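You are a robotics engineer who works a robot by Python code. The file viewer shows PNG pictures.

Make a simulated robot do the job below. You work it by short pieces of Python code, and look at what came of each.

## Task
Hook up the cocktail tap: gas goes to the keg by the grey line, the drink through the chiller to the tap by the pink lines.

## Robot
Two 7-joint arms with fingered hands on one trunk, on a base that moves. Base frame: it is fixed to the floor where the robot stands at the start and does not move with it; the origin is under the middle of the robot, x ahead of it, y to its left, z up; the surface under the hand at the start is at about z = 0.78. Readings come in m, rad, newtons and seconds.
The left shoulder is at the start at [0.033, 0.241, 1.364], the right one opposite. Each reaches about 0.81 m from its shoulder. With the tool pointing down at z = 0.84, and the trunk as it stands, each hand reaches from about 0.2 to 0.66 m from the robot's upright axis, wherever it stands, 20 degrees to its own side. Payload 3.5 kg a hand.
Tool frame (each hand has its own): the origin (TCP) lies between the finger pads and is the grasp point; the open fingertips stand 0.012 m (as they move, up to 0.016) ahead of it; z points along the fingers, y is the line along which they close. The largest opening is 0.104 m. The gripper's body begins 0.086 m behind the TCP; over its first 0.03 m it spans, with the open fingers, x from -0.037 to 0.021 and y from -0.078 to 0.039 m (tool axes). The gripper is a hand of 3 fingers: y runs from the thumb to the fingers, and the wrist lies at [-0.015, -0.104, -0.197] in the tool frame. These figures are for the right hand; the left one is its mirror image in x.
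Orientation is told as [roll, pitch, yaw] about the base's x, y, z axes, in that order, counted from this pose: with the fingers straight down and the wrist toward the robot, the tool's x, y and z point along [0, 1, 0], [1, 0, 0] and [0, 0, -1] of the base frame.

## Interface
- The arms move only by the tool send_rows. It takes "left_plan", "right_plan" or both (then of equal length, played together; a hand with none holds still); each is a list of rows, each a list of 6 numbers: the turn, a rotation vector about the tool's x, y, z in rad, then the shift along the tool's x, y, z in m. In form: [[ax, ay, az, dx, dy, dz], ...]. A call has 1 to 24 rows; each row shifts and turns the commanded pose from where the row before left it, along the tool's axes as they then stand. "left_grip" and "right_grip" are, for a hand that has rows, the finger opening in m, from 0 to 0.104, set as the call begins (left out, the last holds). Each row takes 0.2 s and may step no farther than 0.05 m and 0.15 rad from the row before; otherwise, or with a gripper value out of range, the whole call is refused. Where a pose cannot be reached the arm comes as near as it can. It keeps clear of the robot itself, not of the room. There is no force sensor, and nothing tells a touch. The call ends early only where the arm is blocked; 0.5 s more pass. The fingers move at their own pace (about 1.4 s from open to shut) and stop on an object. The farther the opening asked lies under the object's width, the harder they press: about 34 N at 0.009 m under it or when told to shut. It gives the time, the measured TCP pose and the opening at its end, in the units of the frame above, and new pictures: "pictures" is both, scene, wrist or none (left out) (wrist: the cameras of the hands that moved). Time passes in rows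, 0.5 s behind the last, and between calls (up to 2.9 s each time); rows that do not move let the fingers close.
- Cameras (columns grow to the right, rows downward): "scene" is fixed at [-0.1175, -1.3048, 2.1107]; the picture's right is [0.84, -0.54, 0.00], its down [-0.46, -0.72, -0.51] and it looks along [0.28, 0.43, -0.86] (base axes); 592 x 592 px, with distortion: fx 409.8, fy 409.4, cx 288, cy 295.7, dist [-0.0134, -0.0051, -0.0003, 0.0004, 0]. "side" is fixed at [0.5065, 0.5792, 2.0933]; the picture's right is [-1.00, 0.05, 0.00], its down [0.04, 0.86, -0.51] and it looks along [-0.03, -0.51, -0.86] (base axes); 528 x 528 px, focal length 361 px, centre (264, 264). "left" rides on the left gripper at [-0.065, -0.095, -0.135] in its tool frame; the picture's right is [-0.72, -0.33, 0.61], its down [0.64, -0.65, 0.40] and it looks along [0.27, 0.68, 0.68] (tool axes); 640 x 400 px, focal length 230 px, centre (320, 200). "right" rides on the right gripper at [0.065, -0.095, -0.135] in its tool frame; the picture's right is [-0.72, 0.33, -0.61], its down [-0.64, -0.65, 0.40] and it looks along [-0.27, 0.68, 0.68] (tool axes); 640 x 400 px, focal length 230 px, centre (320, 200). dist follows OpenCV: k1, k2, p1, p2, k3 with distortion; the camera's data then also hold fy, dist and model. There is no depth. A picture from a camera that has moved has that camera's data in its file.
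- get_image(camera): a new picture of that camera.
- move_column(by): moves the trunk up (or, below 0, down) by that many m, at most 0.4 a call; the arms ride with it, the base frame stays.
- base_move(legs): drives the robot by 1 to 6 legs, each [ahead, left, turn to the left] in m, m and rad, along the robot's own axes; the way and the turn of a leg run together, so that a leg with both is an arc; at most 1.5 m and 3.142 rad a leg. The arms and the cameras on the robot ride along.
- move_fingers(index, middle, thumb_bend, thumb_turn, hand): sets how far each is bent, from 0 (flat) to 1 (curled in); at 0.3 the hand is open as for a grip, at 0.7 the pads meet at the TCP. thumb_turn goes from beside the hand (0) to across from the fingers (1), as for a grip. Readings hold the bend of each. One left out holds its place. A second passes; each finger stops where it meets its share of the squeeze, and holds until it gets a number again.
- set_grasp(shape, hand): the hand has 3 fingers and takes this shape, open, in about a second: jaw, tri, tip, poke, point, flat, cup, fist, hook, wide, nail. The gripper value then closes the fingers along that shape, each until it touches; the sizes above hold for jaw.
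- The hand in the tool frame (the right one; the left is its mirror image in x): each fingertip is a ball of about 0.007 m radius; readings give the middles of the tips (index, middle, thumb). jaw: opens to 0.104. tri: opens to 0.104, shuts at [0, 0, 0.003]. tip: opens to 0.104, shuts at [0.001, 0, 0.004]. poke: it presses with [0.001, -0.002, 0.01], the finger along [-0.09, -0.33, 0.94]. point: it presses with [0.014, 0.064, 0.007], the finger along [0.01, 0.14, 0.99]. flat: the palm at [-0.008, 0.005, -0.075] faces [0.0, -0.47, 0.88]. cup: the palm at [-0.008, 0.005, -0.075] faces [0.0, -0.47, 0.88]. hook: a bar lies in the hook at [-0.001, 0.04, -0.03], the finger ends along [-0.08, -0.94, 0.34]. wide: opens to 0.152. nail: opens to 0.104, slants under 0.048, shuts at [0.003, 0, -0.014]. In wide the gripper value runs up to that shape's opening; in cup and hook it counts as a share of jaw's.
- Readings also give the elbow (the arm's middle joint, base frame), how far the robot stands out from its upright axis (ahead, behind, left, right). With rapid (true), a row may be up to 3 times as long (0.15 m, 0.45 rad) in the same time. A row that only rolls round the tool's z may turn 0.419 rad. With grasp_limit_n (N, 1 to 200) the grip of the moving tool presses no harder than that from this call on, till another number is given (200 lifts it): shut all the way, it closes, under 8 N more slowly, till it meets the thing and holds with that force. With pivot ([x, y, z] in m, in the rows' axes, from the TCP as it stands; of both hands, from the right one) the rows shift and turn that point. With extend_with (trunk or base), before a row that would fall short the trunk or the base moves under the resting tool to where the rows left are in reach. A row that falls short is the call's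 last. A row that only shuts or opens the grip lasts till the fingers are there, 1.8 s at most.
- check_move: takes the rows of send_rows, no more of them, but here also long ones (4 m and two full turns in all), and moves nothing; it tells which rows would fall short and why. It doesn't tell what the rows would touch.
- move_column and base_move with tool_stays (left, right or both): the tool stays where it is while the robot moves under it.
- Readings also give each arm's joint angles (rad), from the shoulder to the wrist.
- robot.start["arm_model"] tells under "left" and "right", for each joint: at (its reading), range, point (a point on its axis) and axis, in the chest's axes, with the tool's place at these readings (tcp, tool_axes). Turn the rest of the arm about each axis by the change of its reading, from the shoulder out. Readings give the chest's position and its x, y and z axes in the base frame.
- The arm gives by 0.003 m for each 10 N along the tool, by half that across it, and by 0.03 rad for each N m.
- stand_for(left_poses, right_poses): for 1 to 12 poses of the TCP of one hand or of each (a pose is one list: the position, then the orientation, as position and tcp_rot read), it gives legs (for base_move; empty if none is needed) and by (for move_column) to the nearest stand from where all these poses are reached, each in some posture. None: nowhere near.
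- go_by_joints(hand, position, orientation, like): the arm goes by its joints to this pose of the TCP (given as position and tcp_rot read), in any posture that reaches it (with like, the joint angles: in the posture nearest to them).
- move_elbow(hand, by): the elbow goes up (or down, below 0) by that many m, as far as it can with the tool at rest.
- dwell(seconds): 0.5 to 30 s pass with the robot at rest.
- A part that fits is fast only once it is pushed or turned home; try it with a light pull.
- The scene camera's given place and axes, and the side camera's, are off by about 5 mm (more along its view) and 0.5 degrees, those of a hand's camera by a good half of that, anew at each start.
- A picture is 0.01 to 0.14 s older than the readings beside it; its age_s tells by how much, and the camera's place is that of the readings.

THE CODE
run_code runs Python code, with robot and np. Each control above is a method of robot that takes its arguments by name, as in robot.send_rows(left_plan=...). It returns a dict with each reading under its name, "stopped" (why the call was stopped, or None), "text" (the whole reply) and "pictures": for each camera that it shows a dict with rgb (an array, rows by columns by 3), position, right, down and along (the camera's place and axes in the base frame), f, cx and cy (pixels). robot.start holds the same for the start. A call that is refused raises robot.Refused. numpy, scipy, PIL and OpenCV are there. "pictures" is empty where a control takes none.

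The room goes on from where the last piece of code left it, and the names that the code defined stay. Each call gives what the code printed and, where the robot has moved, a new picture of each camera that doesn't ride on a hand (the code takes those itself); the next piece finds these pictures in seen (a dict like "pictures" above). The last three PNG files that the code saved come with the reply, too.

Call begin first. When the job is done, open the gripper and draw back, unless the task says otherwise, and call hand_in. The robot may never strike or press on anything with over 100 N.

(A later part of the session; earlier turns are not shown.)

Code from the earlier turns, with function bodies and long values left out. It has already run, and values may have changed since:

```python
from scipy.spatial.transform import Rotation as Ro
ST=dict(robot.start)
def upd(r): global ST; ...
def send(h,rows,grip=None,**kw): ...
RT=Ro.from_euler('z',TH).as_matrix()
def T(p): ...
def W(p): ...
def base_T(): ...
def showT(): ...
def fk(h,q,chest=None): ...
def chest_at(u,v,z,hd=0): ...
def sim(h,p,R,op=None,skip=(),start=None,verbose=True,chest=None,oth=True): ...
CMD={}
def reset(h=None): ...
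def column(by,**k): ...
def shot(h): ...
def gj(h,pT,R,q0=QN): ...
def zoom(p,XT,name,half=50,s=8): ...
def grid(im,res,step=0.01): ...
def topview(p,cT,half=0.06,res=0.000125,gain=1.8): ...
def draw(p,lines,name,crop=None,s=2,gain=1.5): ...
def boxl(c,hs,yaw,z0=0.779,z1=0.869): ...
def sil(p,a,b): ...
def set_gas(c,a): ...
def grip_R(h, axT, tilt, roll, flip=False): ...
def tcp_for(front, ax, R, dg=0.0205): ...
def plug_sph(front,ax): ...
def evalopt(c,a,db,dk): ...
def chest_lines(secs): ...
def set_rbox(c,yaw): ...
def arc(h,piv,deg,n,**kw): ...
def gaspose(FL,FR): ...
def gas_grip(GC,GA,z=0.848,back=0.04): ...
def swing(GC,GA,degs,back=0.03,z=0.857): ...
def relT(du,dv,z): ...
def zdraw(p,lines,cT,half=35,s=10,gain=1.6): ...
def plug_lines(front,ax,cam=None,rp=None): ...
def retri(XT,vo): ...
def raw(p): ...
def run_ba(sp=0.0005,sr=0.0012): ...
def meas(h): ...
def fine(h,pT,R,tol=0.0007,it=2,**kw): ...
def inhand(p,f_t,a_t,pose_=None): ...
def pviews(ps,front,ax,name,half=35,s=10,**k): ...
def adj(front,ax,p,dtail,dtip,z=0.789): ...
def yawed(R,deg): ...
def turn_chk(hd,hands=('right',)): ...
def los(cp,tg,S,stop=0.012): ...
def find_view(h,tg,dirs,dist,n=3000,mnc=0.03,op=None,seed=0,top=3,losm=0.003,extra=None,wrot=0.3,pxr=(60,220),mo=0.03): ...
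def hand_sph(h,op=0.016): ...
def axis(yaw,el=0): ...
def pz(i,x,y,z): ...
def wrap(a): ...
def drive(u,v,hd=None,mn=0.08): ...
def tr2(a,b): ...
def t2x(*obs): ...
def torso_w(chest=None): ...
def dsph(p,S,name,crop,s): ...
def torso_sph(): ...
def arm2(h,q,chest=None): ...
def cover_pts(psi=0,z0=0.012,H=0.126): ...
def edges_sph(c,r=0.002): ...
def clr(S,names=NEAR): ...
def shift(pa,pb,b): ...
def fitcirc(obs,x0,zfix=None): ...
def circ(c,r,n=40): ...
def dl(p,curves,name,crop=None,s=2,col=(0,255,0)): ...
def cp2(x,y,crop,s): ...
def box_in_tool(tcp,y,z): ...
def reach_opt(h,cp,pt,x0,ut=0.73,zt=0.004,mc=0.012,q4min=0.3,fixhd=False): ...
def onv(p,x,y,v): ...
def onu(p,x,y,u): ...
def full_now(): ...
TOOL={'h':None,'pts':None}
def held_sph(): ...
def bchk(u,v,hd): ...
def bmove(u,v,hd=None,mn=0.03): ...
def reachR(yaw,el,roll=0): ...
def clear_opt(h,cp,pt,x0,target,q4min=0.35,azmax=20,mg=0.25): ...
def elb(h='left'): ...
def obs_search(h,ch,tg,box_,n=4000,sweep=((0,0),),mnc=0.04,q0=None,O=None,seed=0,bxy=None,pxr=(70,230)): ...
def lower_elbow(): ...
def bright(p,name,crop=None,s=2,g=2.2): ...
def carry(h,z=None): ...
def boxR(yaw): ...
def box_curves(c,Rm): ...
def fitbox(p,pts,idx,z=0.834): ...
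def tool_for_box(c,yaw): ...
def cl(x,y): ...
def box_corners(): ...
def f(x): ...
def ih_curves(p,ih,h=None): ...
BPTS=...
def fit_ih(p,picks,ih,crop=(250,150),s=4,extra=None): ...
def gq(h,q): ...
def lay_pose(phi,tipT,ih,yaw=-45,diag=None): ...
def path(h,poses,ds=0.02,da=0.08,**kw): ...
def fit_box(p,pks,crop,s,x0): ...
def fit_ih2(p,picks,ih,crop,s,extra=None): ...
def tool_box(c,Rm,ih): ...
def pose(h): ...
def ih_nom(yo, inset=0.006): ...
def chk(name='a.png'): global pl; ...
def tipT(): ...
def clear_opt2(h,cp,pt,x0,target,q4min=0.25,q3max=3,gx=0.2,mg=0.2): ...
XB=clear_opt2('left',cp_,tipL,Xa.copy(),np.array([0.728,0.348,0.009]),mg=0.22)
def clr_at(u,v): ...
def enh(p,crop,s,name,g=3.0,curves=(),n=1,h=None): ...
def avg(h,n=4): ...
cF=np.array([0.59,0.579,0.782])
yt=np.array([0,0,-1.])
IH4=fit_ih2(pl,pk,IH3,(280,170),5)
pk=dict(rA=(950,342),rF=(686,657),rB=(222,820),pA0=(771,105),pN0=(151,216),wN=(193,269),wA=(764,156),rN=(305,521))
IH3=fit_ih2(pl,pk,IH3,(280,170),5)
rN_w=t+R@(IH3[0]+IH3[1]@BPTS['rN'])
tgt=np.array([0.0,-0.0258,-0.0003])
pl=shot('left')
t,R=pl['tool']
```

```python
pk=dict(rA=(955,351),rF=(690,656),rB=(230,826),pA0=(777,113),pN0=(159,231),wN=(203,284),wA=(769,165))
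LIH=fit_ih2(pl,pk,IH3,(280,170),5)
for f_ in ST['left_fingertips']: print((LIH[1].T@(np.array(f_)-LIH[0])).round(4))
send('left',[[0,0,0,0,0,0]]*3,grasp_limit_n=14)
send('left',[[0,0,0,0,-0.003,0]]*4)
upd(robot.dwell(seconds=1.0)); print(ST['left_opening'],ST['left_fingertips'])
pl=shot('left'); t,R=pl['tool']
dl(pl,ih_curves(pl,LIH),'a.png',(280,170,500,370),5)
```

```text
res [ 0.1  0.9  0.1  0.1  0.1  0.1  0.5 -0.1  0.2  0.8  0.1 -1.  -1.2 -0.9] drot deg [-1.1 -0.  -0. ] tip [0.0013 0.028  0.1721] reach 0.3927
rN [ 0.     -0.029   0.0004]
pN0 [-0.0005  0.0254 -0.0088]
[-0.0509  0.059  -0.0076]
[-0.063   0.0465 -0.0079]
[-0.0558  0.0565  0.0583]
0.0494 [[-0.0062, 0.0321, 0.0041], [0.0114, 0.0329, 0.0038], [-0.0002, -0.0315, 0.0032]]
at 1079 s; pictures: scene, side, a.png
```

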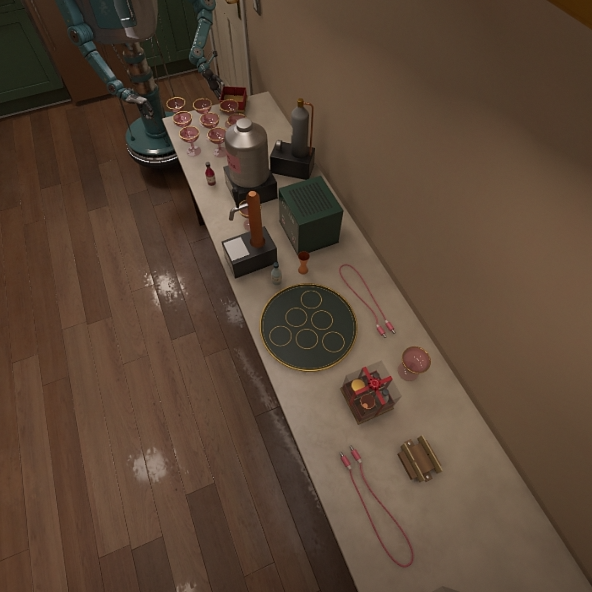

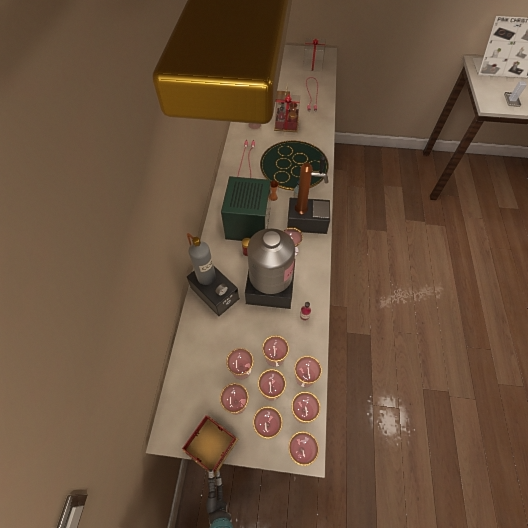

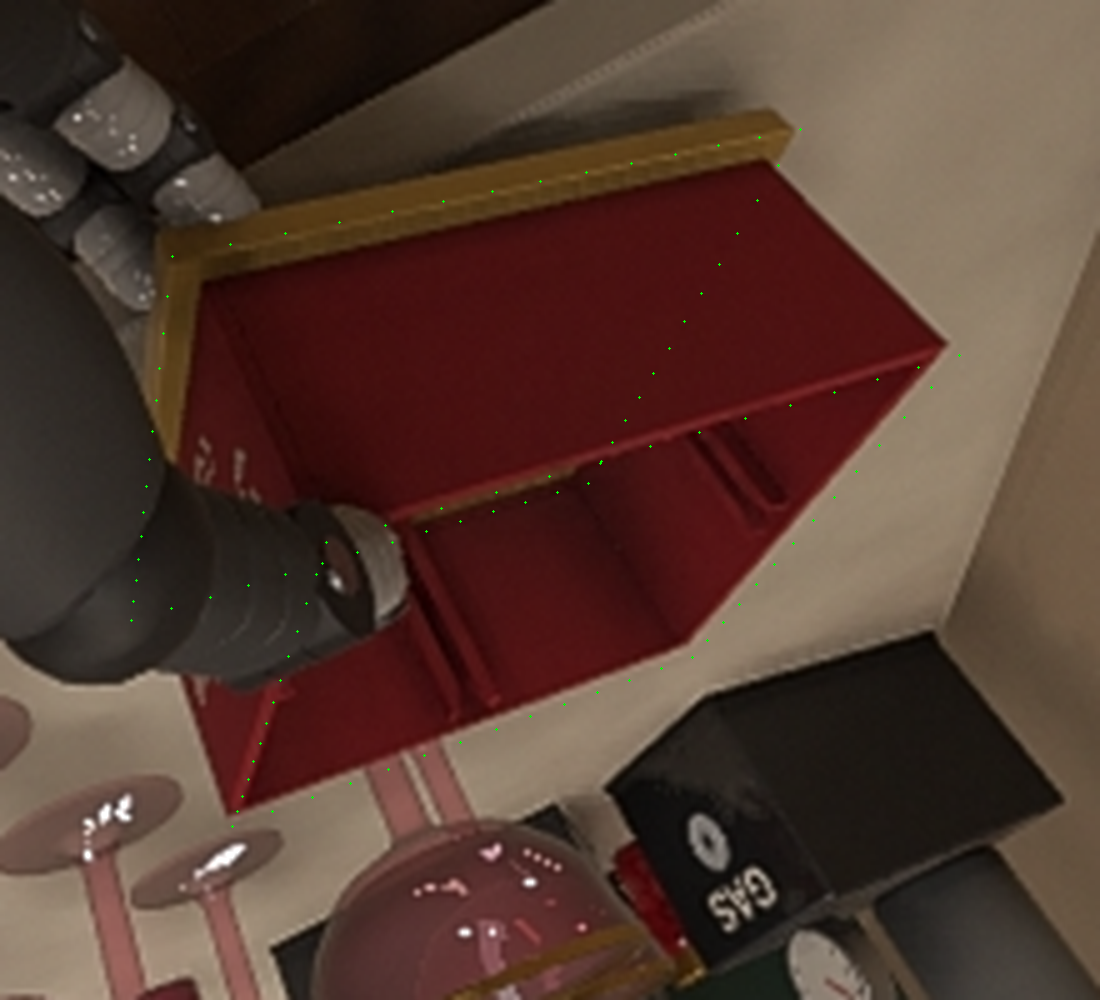

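```python
pk=dict(rA=(948,343),rF=(686,643),rB=(232,815),pA0=(773,108),pN0=(160,231),wN=(203,284),wA=(765,160))
LIH=fit_ih2(pl,pk,IH3,(280,170),5)
upd(robot.dwell(seconds=8.0)); print(ST['left_opening'],ST['left_fingertips'])
pl=shot('left'); t,R=pl['tool']
dl(pl,ih_curves(pl,LIH),'a.png',(280,170,500,370),5)
```

```text
res [ 0.2  1.2  0.1  0.2  0.2  0.1  0.4 -0.2  0.1  0.8  0.2 -1.1 -1.3 -1. ] drot deg [-1.8 -0.4  0.1] tip [0.0006 0.0312 0.173 ] reach 0.3946
rN [ 0.0004 -0.0282  0.002 ]
pN0 [-0.0002  0.0261 -0.008 ]
0.0494 [[-0.0062, 0.0321, 0.0041], [0.0114, 0.0329, 0.0038], [-0.0002, -0.0315, 0.0032]]
at 1087 s; pictures: scene, side, a.png
```

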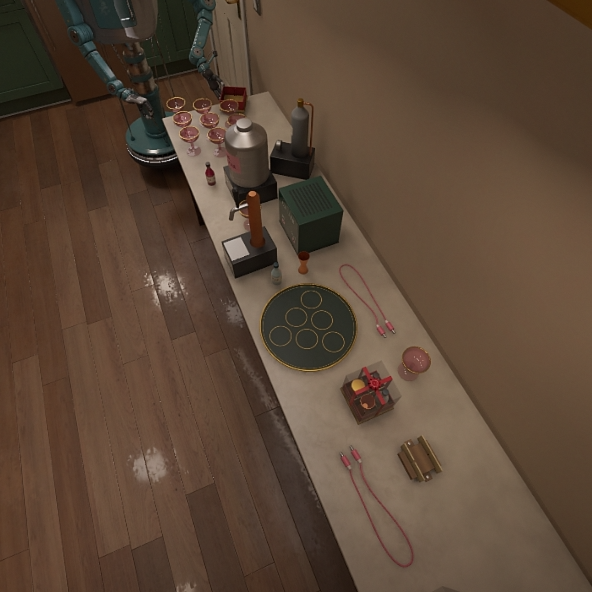

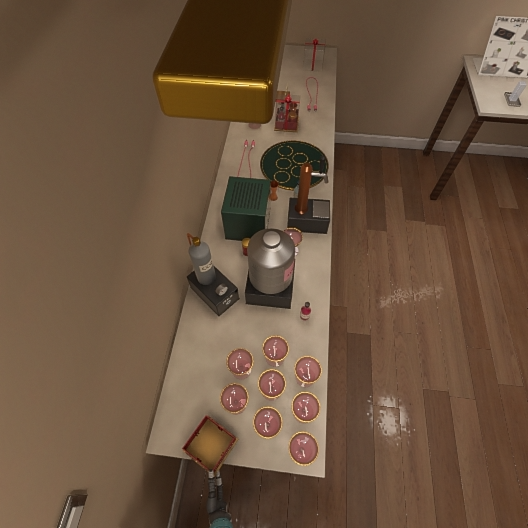

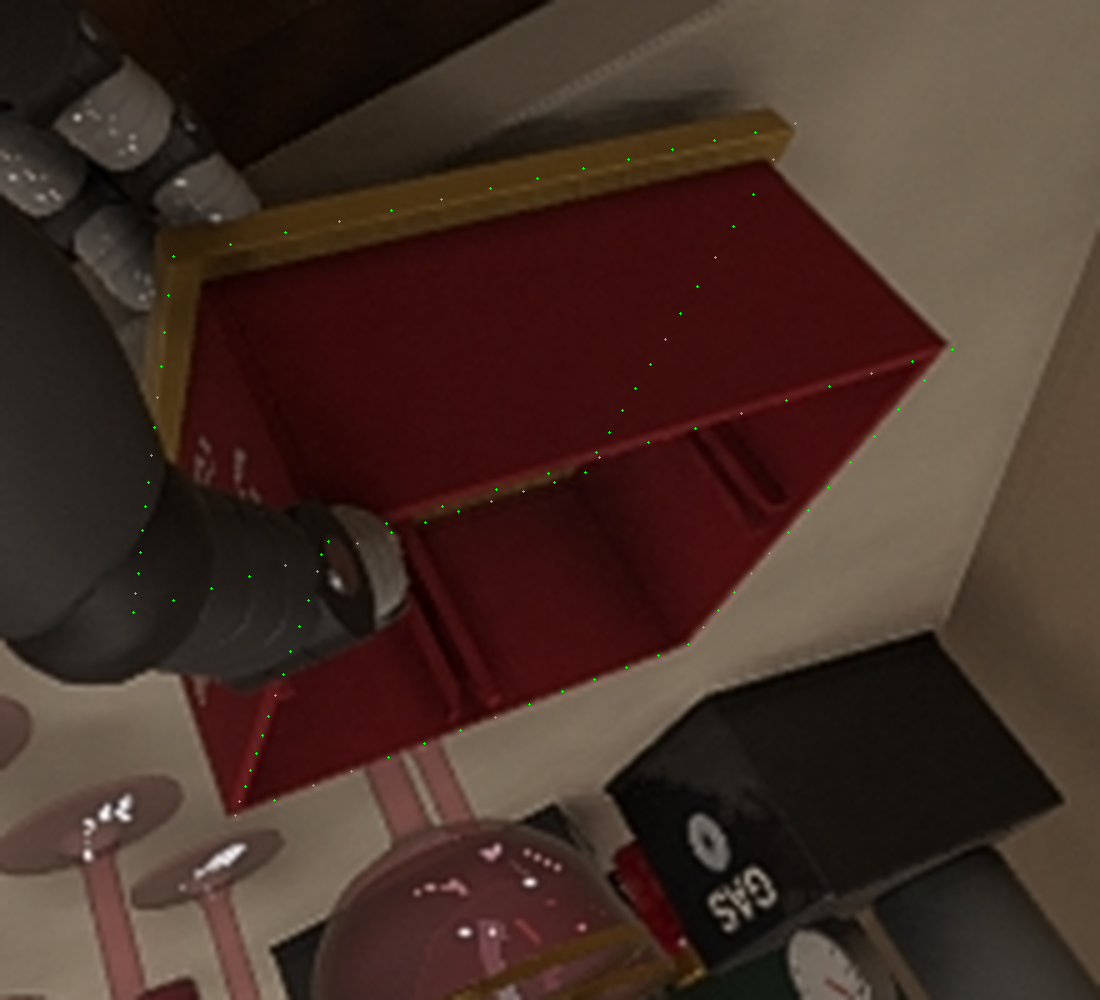

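```python
rows=[]
for i in range(3):
    rows+=[[0,0,0,0,-0.015,0]]*2+[[0,0,0,0,0.015,0]]*2
rows+=[[0,0,0,0,0,0.015],[0,0,0,0,0,0],[0,0,0,0,0,-0.015],[0,0,0,0,0,0],[0,0,0,-0.015,0,0],[0,0,0,0,0,0],[0,0,0,0.015,0,0],[0,0,0,0,0,0]]
send('left',rows)
upd(robot.dwell(seconds=0.5)); print(ST['left_opening'],ST['left_fingertips'])
pl=shot('left'); t,R=pl['tool']
dl(pl,ih_curves(pl,LIH),'a.png',(280,170,500,370),5)
```

```text
0.0482 [[-0.0073, 0.0317, 0.005], [0.0113, 0.0331, 0.0056], [-0.0002, -0.0315, 0.0032]]
at 1092 s; pictures: scene, side, a.png
```

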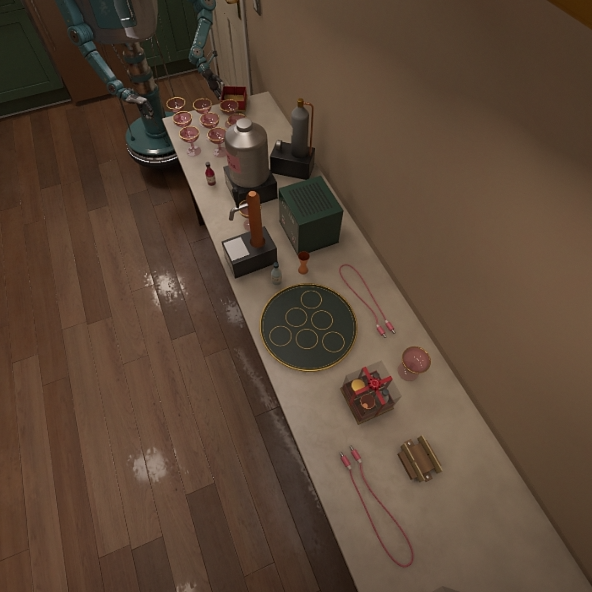

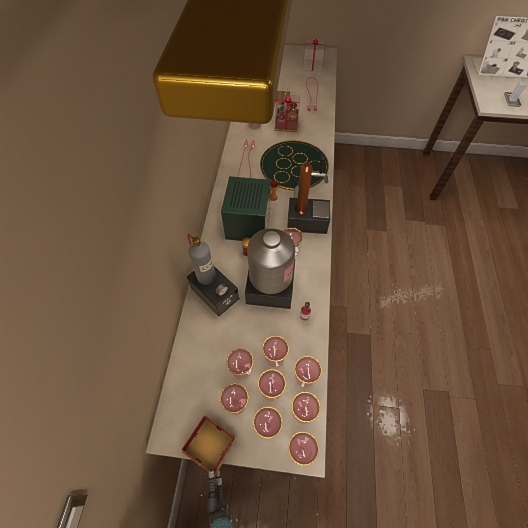

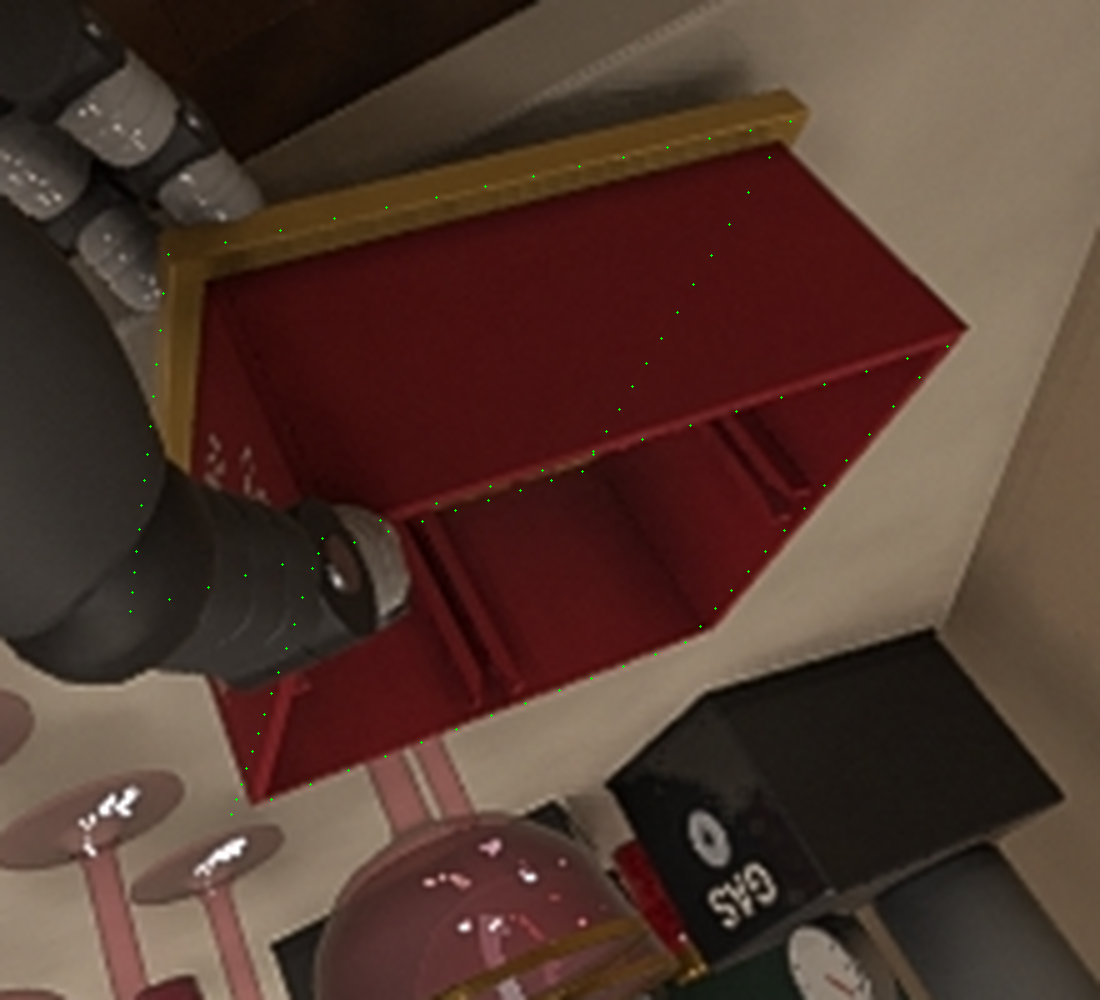

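```python
pk=dict(rA=(970,327),rF=(713,627),rB=(252,805),pA0=(786,88),pN0=(163,230),wN=(207,283),wA=(779,141))
LIH=fit_ih2(pl,pk,IH3,(280,170),5)
for f_ in ST['left_fingertips']: print((LIH[1].T@(np.array(f_)-LIH[0])).round(4))
print(np.array([T(t+R@(LIH[0]+LIH[1]@c_)) for c_ in box_corners()[4:]]))
```

```text
res [-0.1  1.1 -0.3  0.2  0.7  0.2  0.8 -0.2 -0.1  0.9  0.1 -1.3 -1.2 -0.9] drot deg [-2.  -2.6  0.3] tip [-0.007   0.0311  0.1725] reach 0.3944
rN [-0.0003 -0.0287  0.0018]
pN0 [-0.0008  0.0255 -0.0084]
[-0.0501  0.0585 -0.0059]
[-0.0632  0.0453 -0.007 ]
[-0.0572  0.057   0.0573]
[[0.6784 0.6113 0.7946]
 [0.5624 0.6653 0.797 ]
 [0.5084 0.5493 0.7928]
 [0.6244 0.4953 0.7905]]
at 1092 s; pictures: none, as the robot has not moved
```

```python
pF_,RF_=tool_box(cF,boxR(-26),LIH); reset('left')
path('left',[(pF_+[0,0,0.004],RF_),(pF_+[0,0,-0.0003],RF_)],0.004,0.02)
send('left',[[0,0,0,0,0,0]]*2,grip=0.074,grasp_limit_n=20); TOOL['pts']=None
upd(robot.dwell(seconds=0.5)); pl=shot('left'); t,R=pl['tool']; print(ST['left_fingertips'])
dl(pl,[],'a.png',(280,170,500,370),5)
```

```text
left T [0.5628 0.6561 0.8081] err mm [ 0.5 -1.1  0.6] rot [-3. -2.  2.] q [0.066, 0.791, -0.524, 1.464, -0.4, -0.777, -1.503]
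[[-0.0061, 0.0443, 0.004], [0.0115, 0.0437, 0.0037], [-0.0003, -0.045, 0.003]]
at 1096 s; pictures: scene, side, a.png
```

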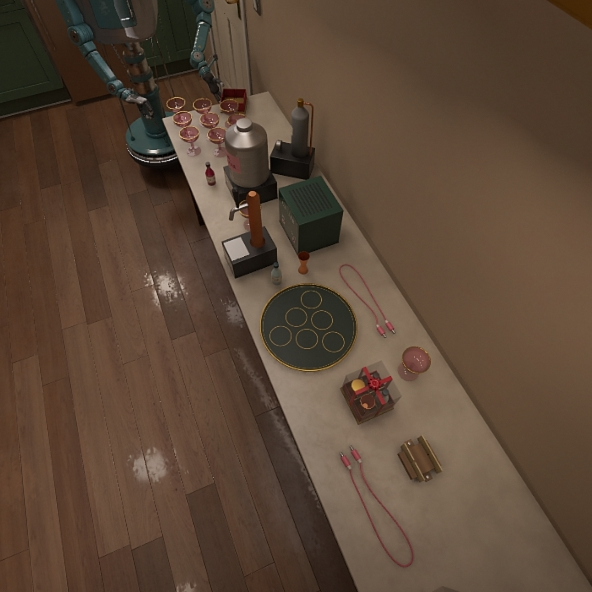

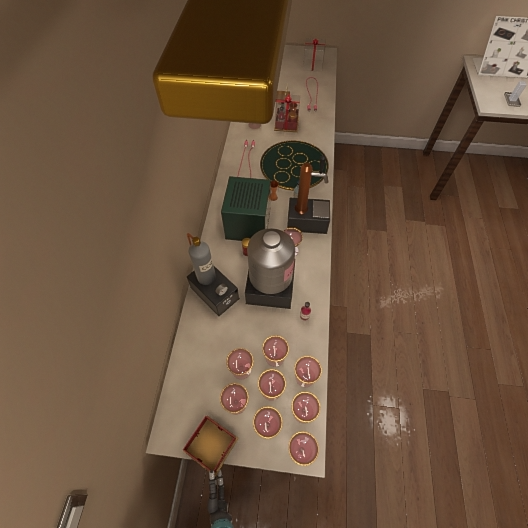

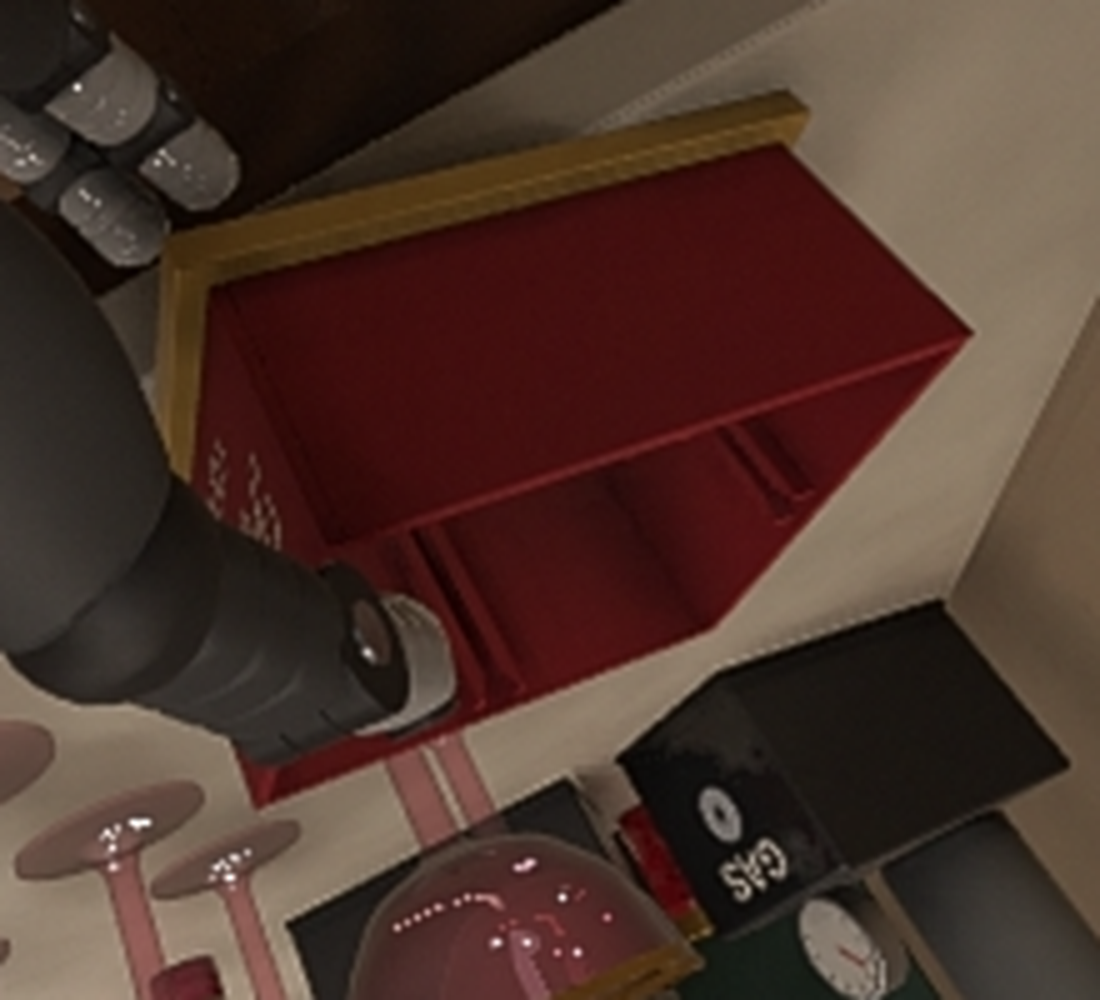

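```python
pk=dict(rA=(975,332),rF=(716,627),rB=(259,808),pA0=(788,89),pN0=(167,236),wN=(211,288),wA=(781,142),rN=(329,546))
IH3=fit_ih2(pl,pk,LIH,(280,170),5); TOOL['pts']=None
rN_w=t+R@(IH3[0]+IH3[1]@BPTS['rN']); Rb_w=R@IH3[1]
yw=Ro.from_matrix(RT.T@Rb_w).as_euler('xyz',degrees=True)[2]; print(yw)
az=np.radians(yw+135); dN=np.array([np.cos(az),np.sin(az),0]); zt=-dN; xt=np.cross(yt,zt); RL2=RT@np.array([xt,yt,zt]).T
tgt=np.array([0.0,-0.0265,-0.0021]); CMD['left']=[t.copy(),R.copy(),1]
path('left',[(T(rN_w-RL2@tgt),RL2)],0.003,0.02)
for i in range(4):
    upd(robot.dwell(seconds=0.5)); pl=shot('left'); t,R=pl['tool']
    d_=R.T@(rN_w-t)-tgt; print(d_.round(4))
    if np.linalg.norm(d_)<0.0009 or i==3: break
    send('left',[[0,0,0,*(d_*0.6)]])
dl(pl,[],'a.png',(280,170,500,370),5)
```

```text
res [-0.4  0.6  0.1  0.4  0.3 -0.1  1.   0.1 -0.4  0.8 -0.2 -1.2 -1.  -0.7  0.5  0.2] drot deg [ 0.1 -0.4  0.1] tip [-0.0078  0.0306  0.1734] reach 0.3953
rN [ 0.0002 -0.029   0.0028]
pN0 [-0.0003  0.0252 -0.0073]
-25.524525368534295
left T [0.5643 0.6549 0.8091] err mm [ 0.   1.9 -0.7] rot [ 4. -5.  2.] q [0.098, 0.792, -0.534, 1.477, -0.314, -0.845, -1.557]
[ 0.0007 -0.0007  0.0015]
[ 0.0005 -0.0004 -0.0003]
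at 1098 s; pictures: scene, side, a.png
```

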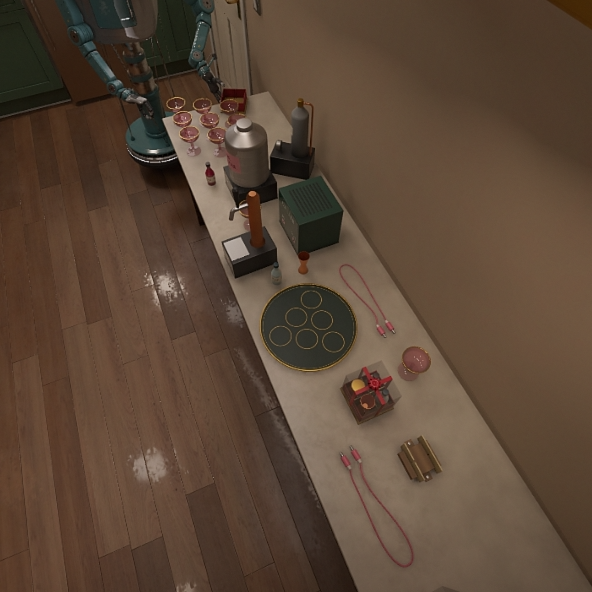

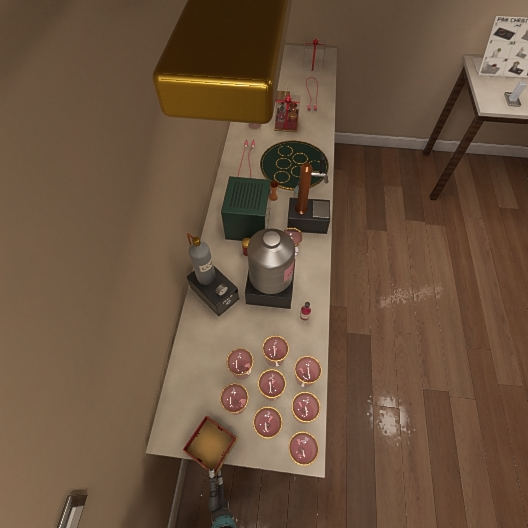

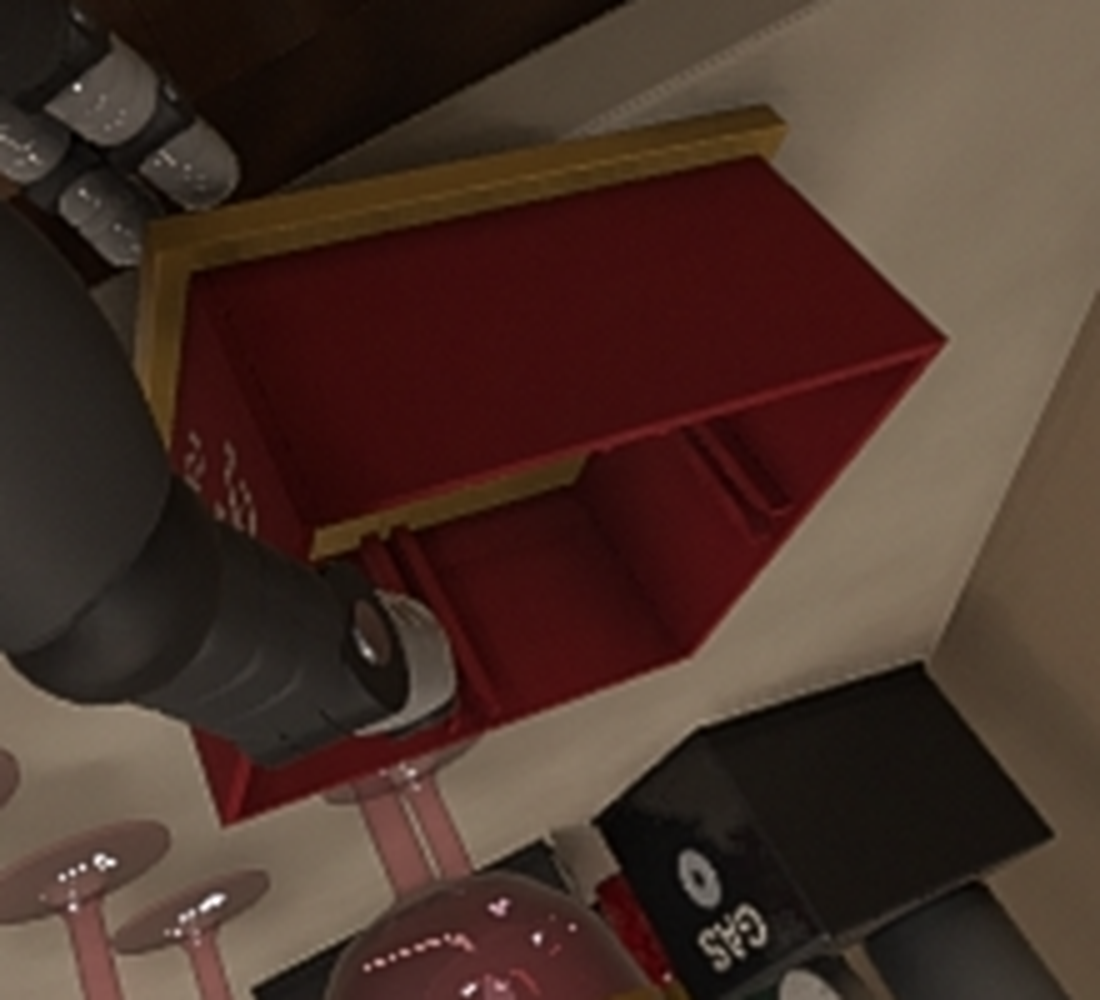

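```python
pk=dict(rA=(949,338),rF=(693,657),rB=(223,827),pA0=(766,103),pN0=(147,222),wN=(190,273),wA=(759,155),rN=(304,527))
IH3=fit_ih2(pl,pk,IH3,(280,170),5)
send('left',[[0,0,0,0,0,0]]*4,grip=0.04,grasp_limit_n=7)
send('left',[[0,0,0,0,0,0]]*3,grasp_limit_n=14)
send('left',[[0,0,0,0,-0.003,0]]*5)
upd(robot.dwell(seconds=0.5)); print(ST['left_opening'],ST['left_fingertips'])
pl=shot('left'); dl(pl,ih_curves(pl,IH3),'a.png',(280,170,500,370),5)
send('left',rows[:12])
upd(robot.dwell(seconds=0.5)); print(ST['left_opening'],ST['left_fingertips'])
pl=shot('left'); t,R=pl['tool']; dl(pl,ih_curves(pl,IH3),'b.png',(280,170,500,370),5)
```

```text
res [-0.2  0.8 -0.1  0.1  0.6  0.1  0.9  0.1 -0.3  0.5 -0.1 -0.9 -1.  -0.7  0.3 -0.1] drot deg [ 1.9  2.6 -1. ] tip [0.001  0.0269 0.1703] reach 0.3907
rN [ 0.0001 -0.027  -0.0024]
pN0 [ 0.0002  0.0275 -0.0107]
0.0484 [[-0.0059, 0.0306, 0.0044], [0.0107, 0.0313, 0.004], [0.0002, -0.0329, 0.0033]]
0.0477 [[-0.0059, 0.0306, 0.0044], [0.0107, 0.0313, 0.004], [0.0002, -0.0329, 0.0033]]
at 1105 s; pictures: scene, side, a.png, b.png
```

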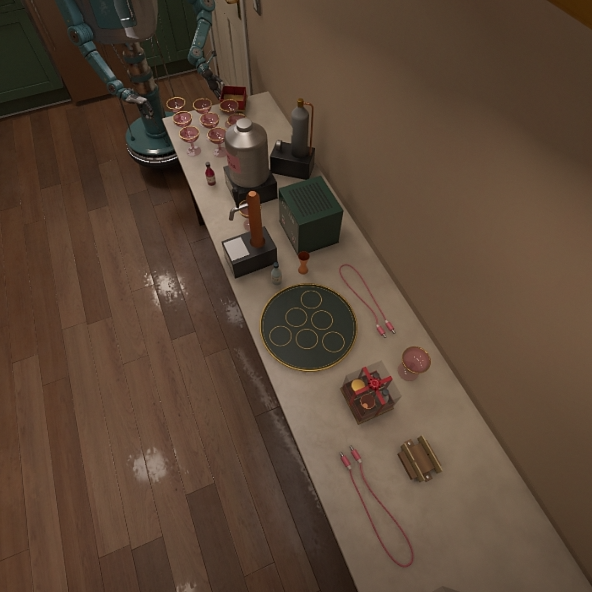

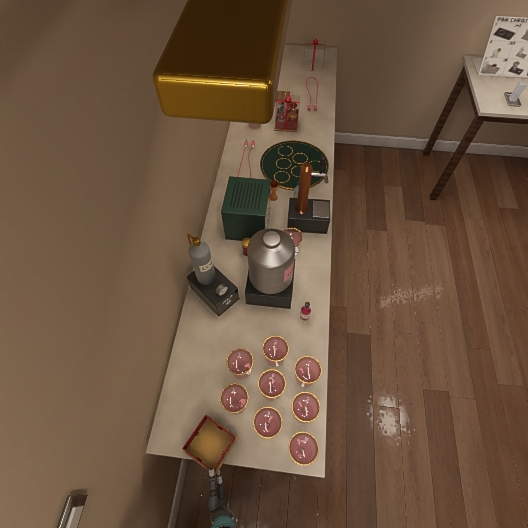

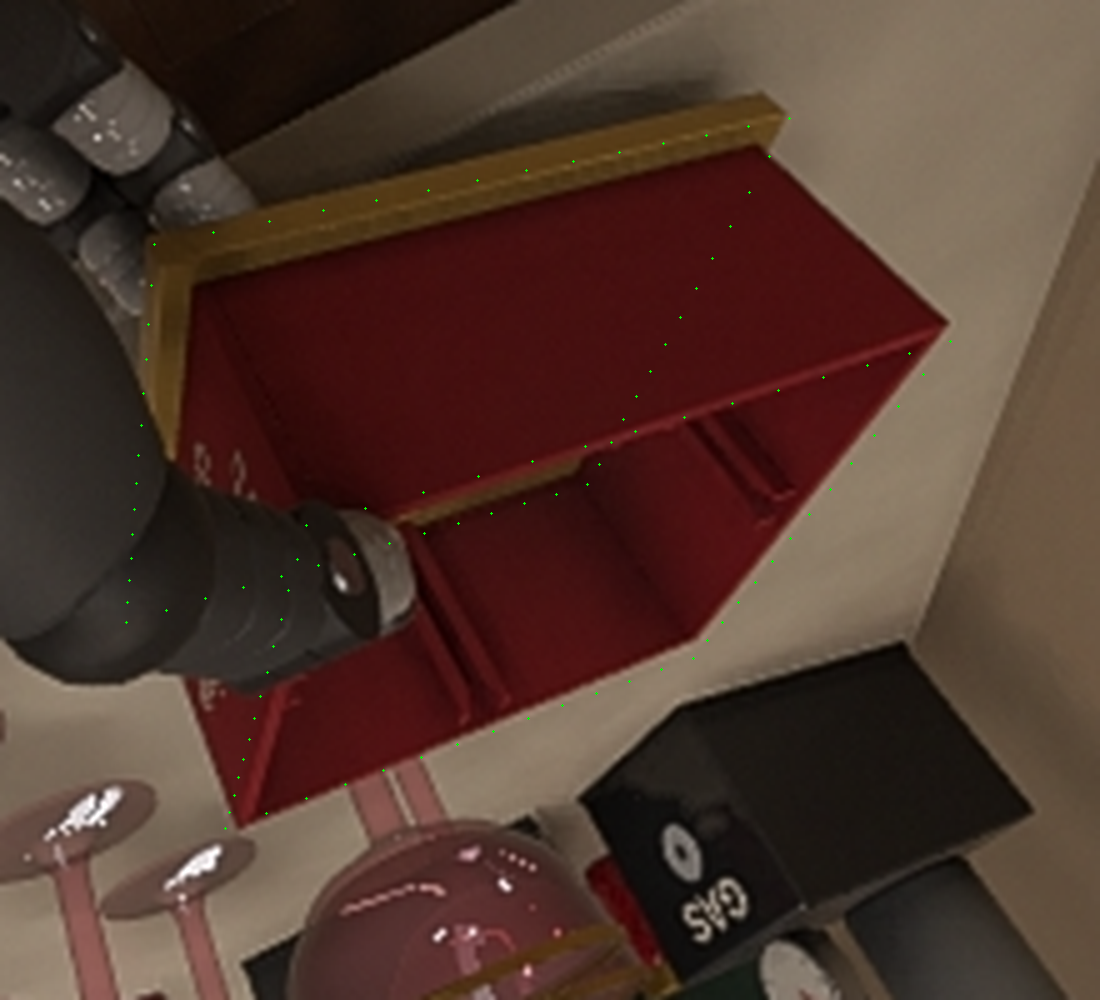

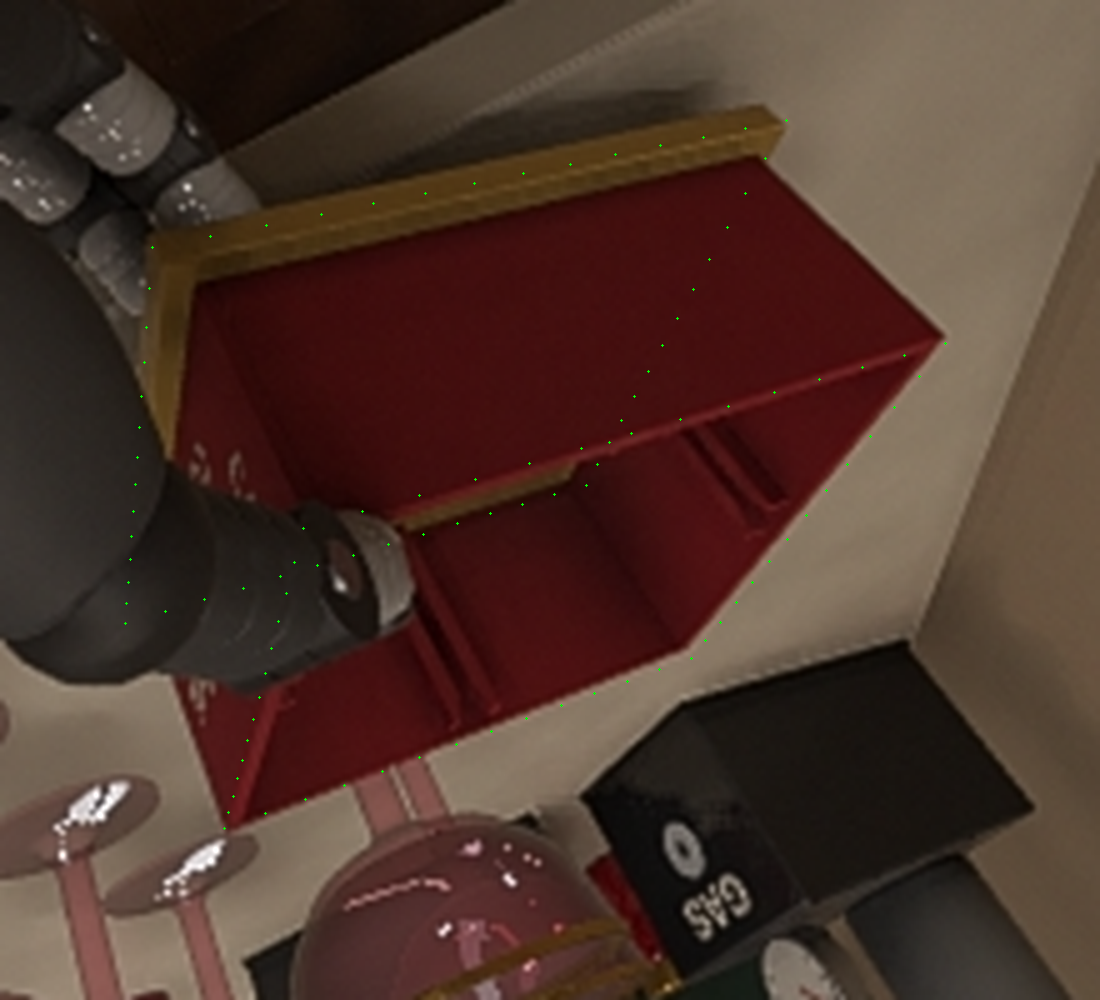

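```python
pk=dict(rA=(946,336),rF=(683,646),rB=(229,828),pA0=(763,103),pN0=(151,233),wN=(196,287),wA=(756,156))
LIH=fit_ih2(pl,pk,IH3,(280,170),5)
cp_=box_corners()@LIH[1].T+LIH[0]; tipL=LIH[0]+LIH[1]@BPTS['pF0']
XB=clear_opt2('left',cp_,tipL,XB.copy(),np.array([0.736,0.342,0.008]),mg=0.2,gx=0.06)
chB=chest_at(XB[0],XB[1],0.9055,np.degrees(XB[2])); pB,RB_,_,_=fk('left',XB[3:10],chB)
send('left',[[0,0,0,0,-0.005,0]]*2); reset()
bmove(0.15,1.50,None,mn=0.012)
chk('a.png')
```

```text
res [-0.   1.2  0.2 -0.   0.3  0.3  0.6 -0.1  0.2  0.8  0.1 -1.3 -1.2 -1.1] drot deg [-2.2  0.4 -0.4] tip [0.0021 0.0306 0.1701] reach 0.3917
rN [-0.0004 -0.0298 -0.0004]
pN0 [-0.      0.0244 -0.0108]
[0.478 0.957] -104.0 [ 0.63  0.02  0.36  0.45 -0.08 -0.38 -2.8 ] clr 0.0195 [0.736 0.342 0.008] -0.0 el [0.6646 0.6454 0.6011] tcp [0.7051 0.4448 0.1435] y [-0.28  0.6  -0.75] x [-0.93 -0.37  0.05] [(0.0195, 'legBL'), (0.0195, 'table'), (0.0321, 'apron')] [(0.0452, 'table')]
bchk [(0.0204, 'table'), (0.0393, 'g4'), (0.0434, 'apron')]
base [0.1512 1.4953] -107.4
0.0477 [[-0.0059, 0.0306, 0.0044], [0.0107, 0.0313, 0.004], [0.0002, -0.0329, 0.0033]]
at 1109 s; pictures: scene, side, a.png
```

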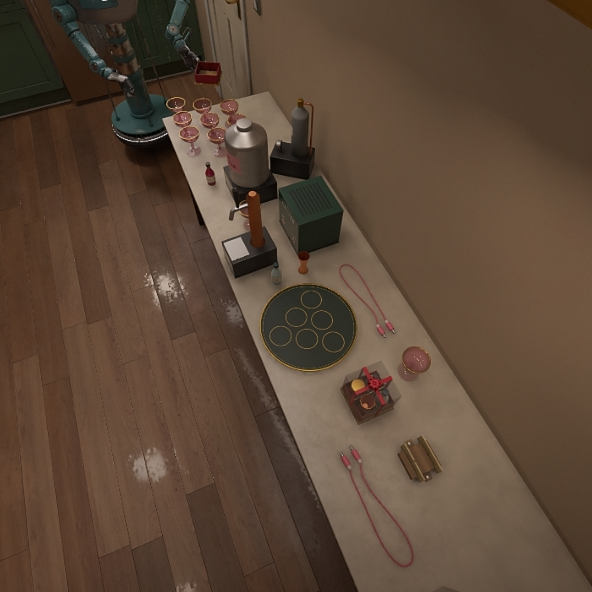

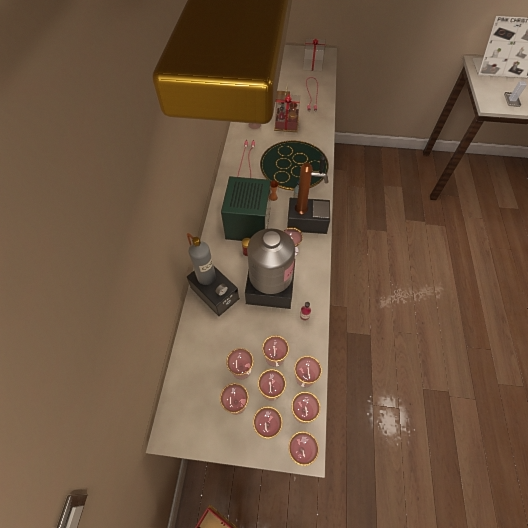

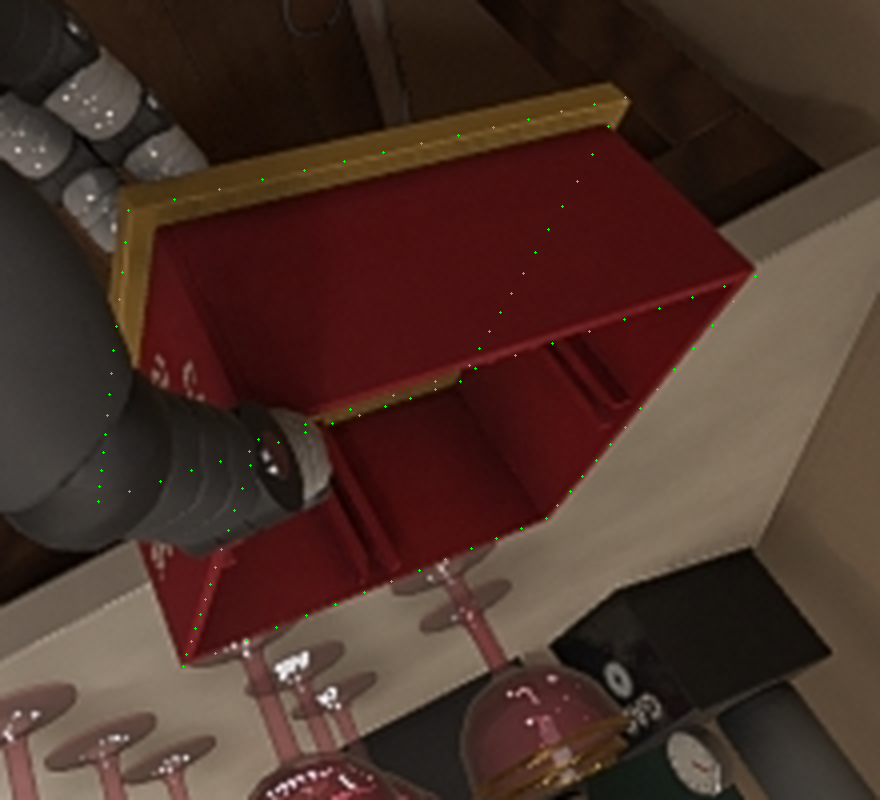

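```python
bmove(0.15,1.505,np.degrees(XB[2]))
reset(); (u0,v0),h0=base_T(); o=np.array([u0-XB[0],v0-XB[1],0])
p1=np.array([0.40,0.99,0.68])
E,c,po,q=sim('left',W(p1),RB_)
assert E<0.003 and c>0.05
path('left',[(p1,RB_)],0.015,0.05)
column(ST['trunk travel left (down, up)'][0]); print(ST['trunk travel left (down, up)'])
r=upd(robot.move_elbow(hand='left',by=-0.15)); reset()
pR=T(pB)+o+np.array([-0.005,0.005,0.03])
path('left',[(pR,RB_)],0.015,0.05); elb()
chk('a.png'); showT()
```

```text
bchk [(0.1131, 'table'), (0.124, 'dhandle'), (0.1384, 'apron')]
bchk [(0.1252, 'dhandle'), (0.1372, 'table'), (0.1617, 'apron')]
base [0.1473 1.5044] -104.0
sim left ikerr 0.0000 [(0.1398, 'a:dhandle'), (0.1991, 'a:wall'), (0.2075, 'h:dhandle'), (0.2527, 'h:dframe')] other 0.193 q [ 0.35  0.57 -0.68  1.22  0.51 -1.01 -2.09]
left T [0.4005 0.9897 0.6786] err mm [ 0.5 -0.3 -1.4] rot [-2.  0. -3.] q [0.356, 0.581, -0.716, 1.218, 0.524, -1.0, -2.073]
chest [0.1077 1.3407 0.908 ] None
[0.0, 0.754]
left T [0.3703 0.9971 0.174 ] err mm [0.8 0.2 0.5] rot [-2. -5.  1.] q [0.436, 0.195, -0.227, 0.873, 0.093, -0.609, -2.328]
q [0.436, 0.195, -0.227, 0.873, 0.093, -0.609, -2.328] elbow@stand [0.715 0.694 0.6  ] clr@stand [(-0.0083, 'legBL'), (0.0404, 'table'), (0.0512, 'wall')] chest z 0.9077
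0.0472 [[-0.0059, 0.0306, 0.0044], [0.0107, 0.0313, 0.004], [0.0002, -0.0329, 0.0033]]
left T [0.37   0.9973 0.1743] rpy [  4.2  48.3 114.8] open 0.0472 q [0.436, 0.195, -0.227, 0.876, 0.096, -0.613, -2.33] elb [0.3864 1.2389 0.6001]
right T [0.1313 1.1382 0.2653] rpy [-10.9 -25.6 -37.4] open 0.0142 q [0.325, 0.091, -0.883, 1.061, -0.302, 0.223, -0.012] elb [-0.125   1.4135  0.5926]
base (array([0.1473, 1.5045]), -1.8150000000000002) chest [0.1077 1.3404 0.9077] t 1124.1
at 1124 s; pictures: scene, side, a.png
```

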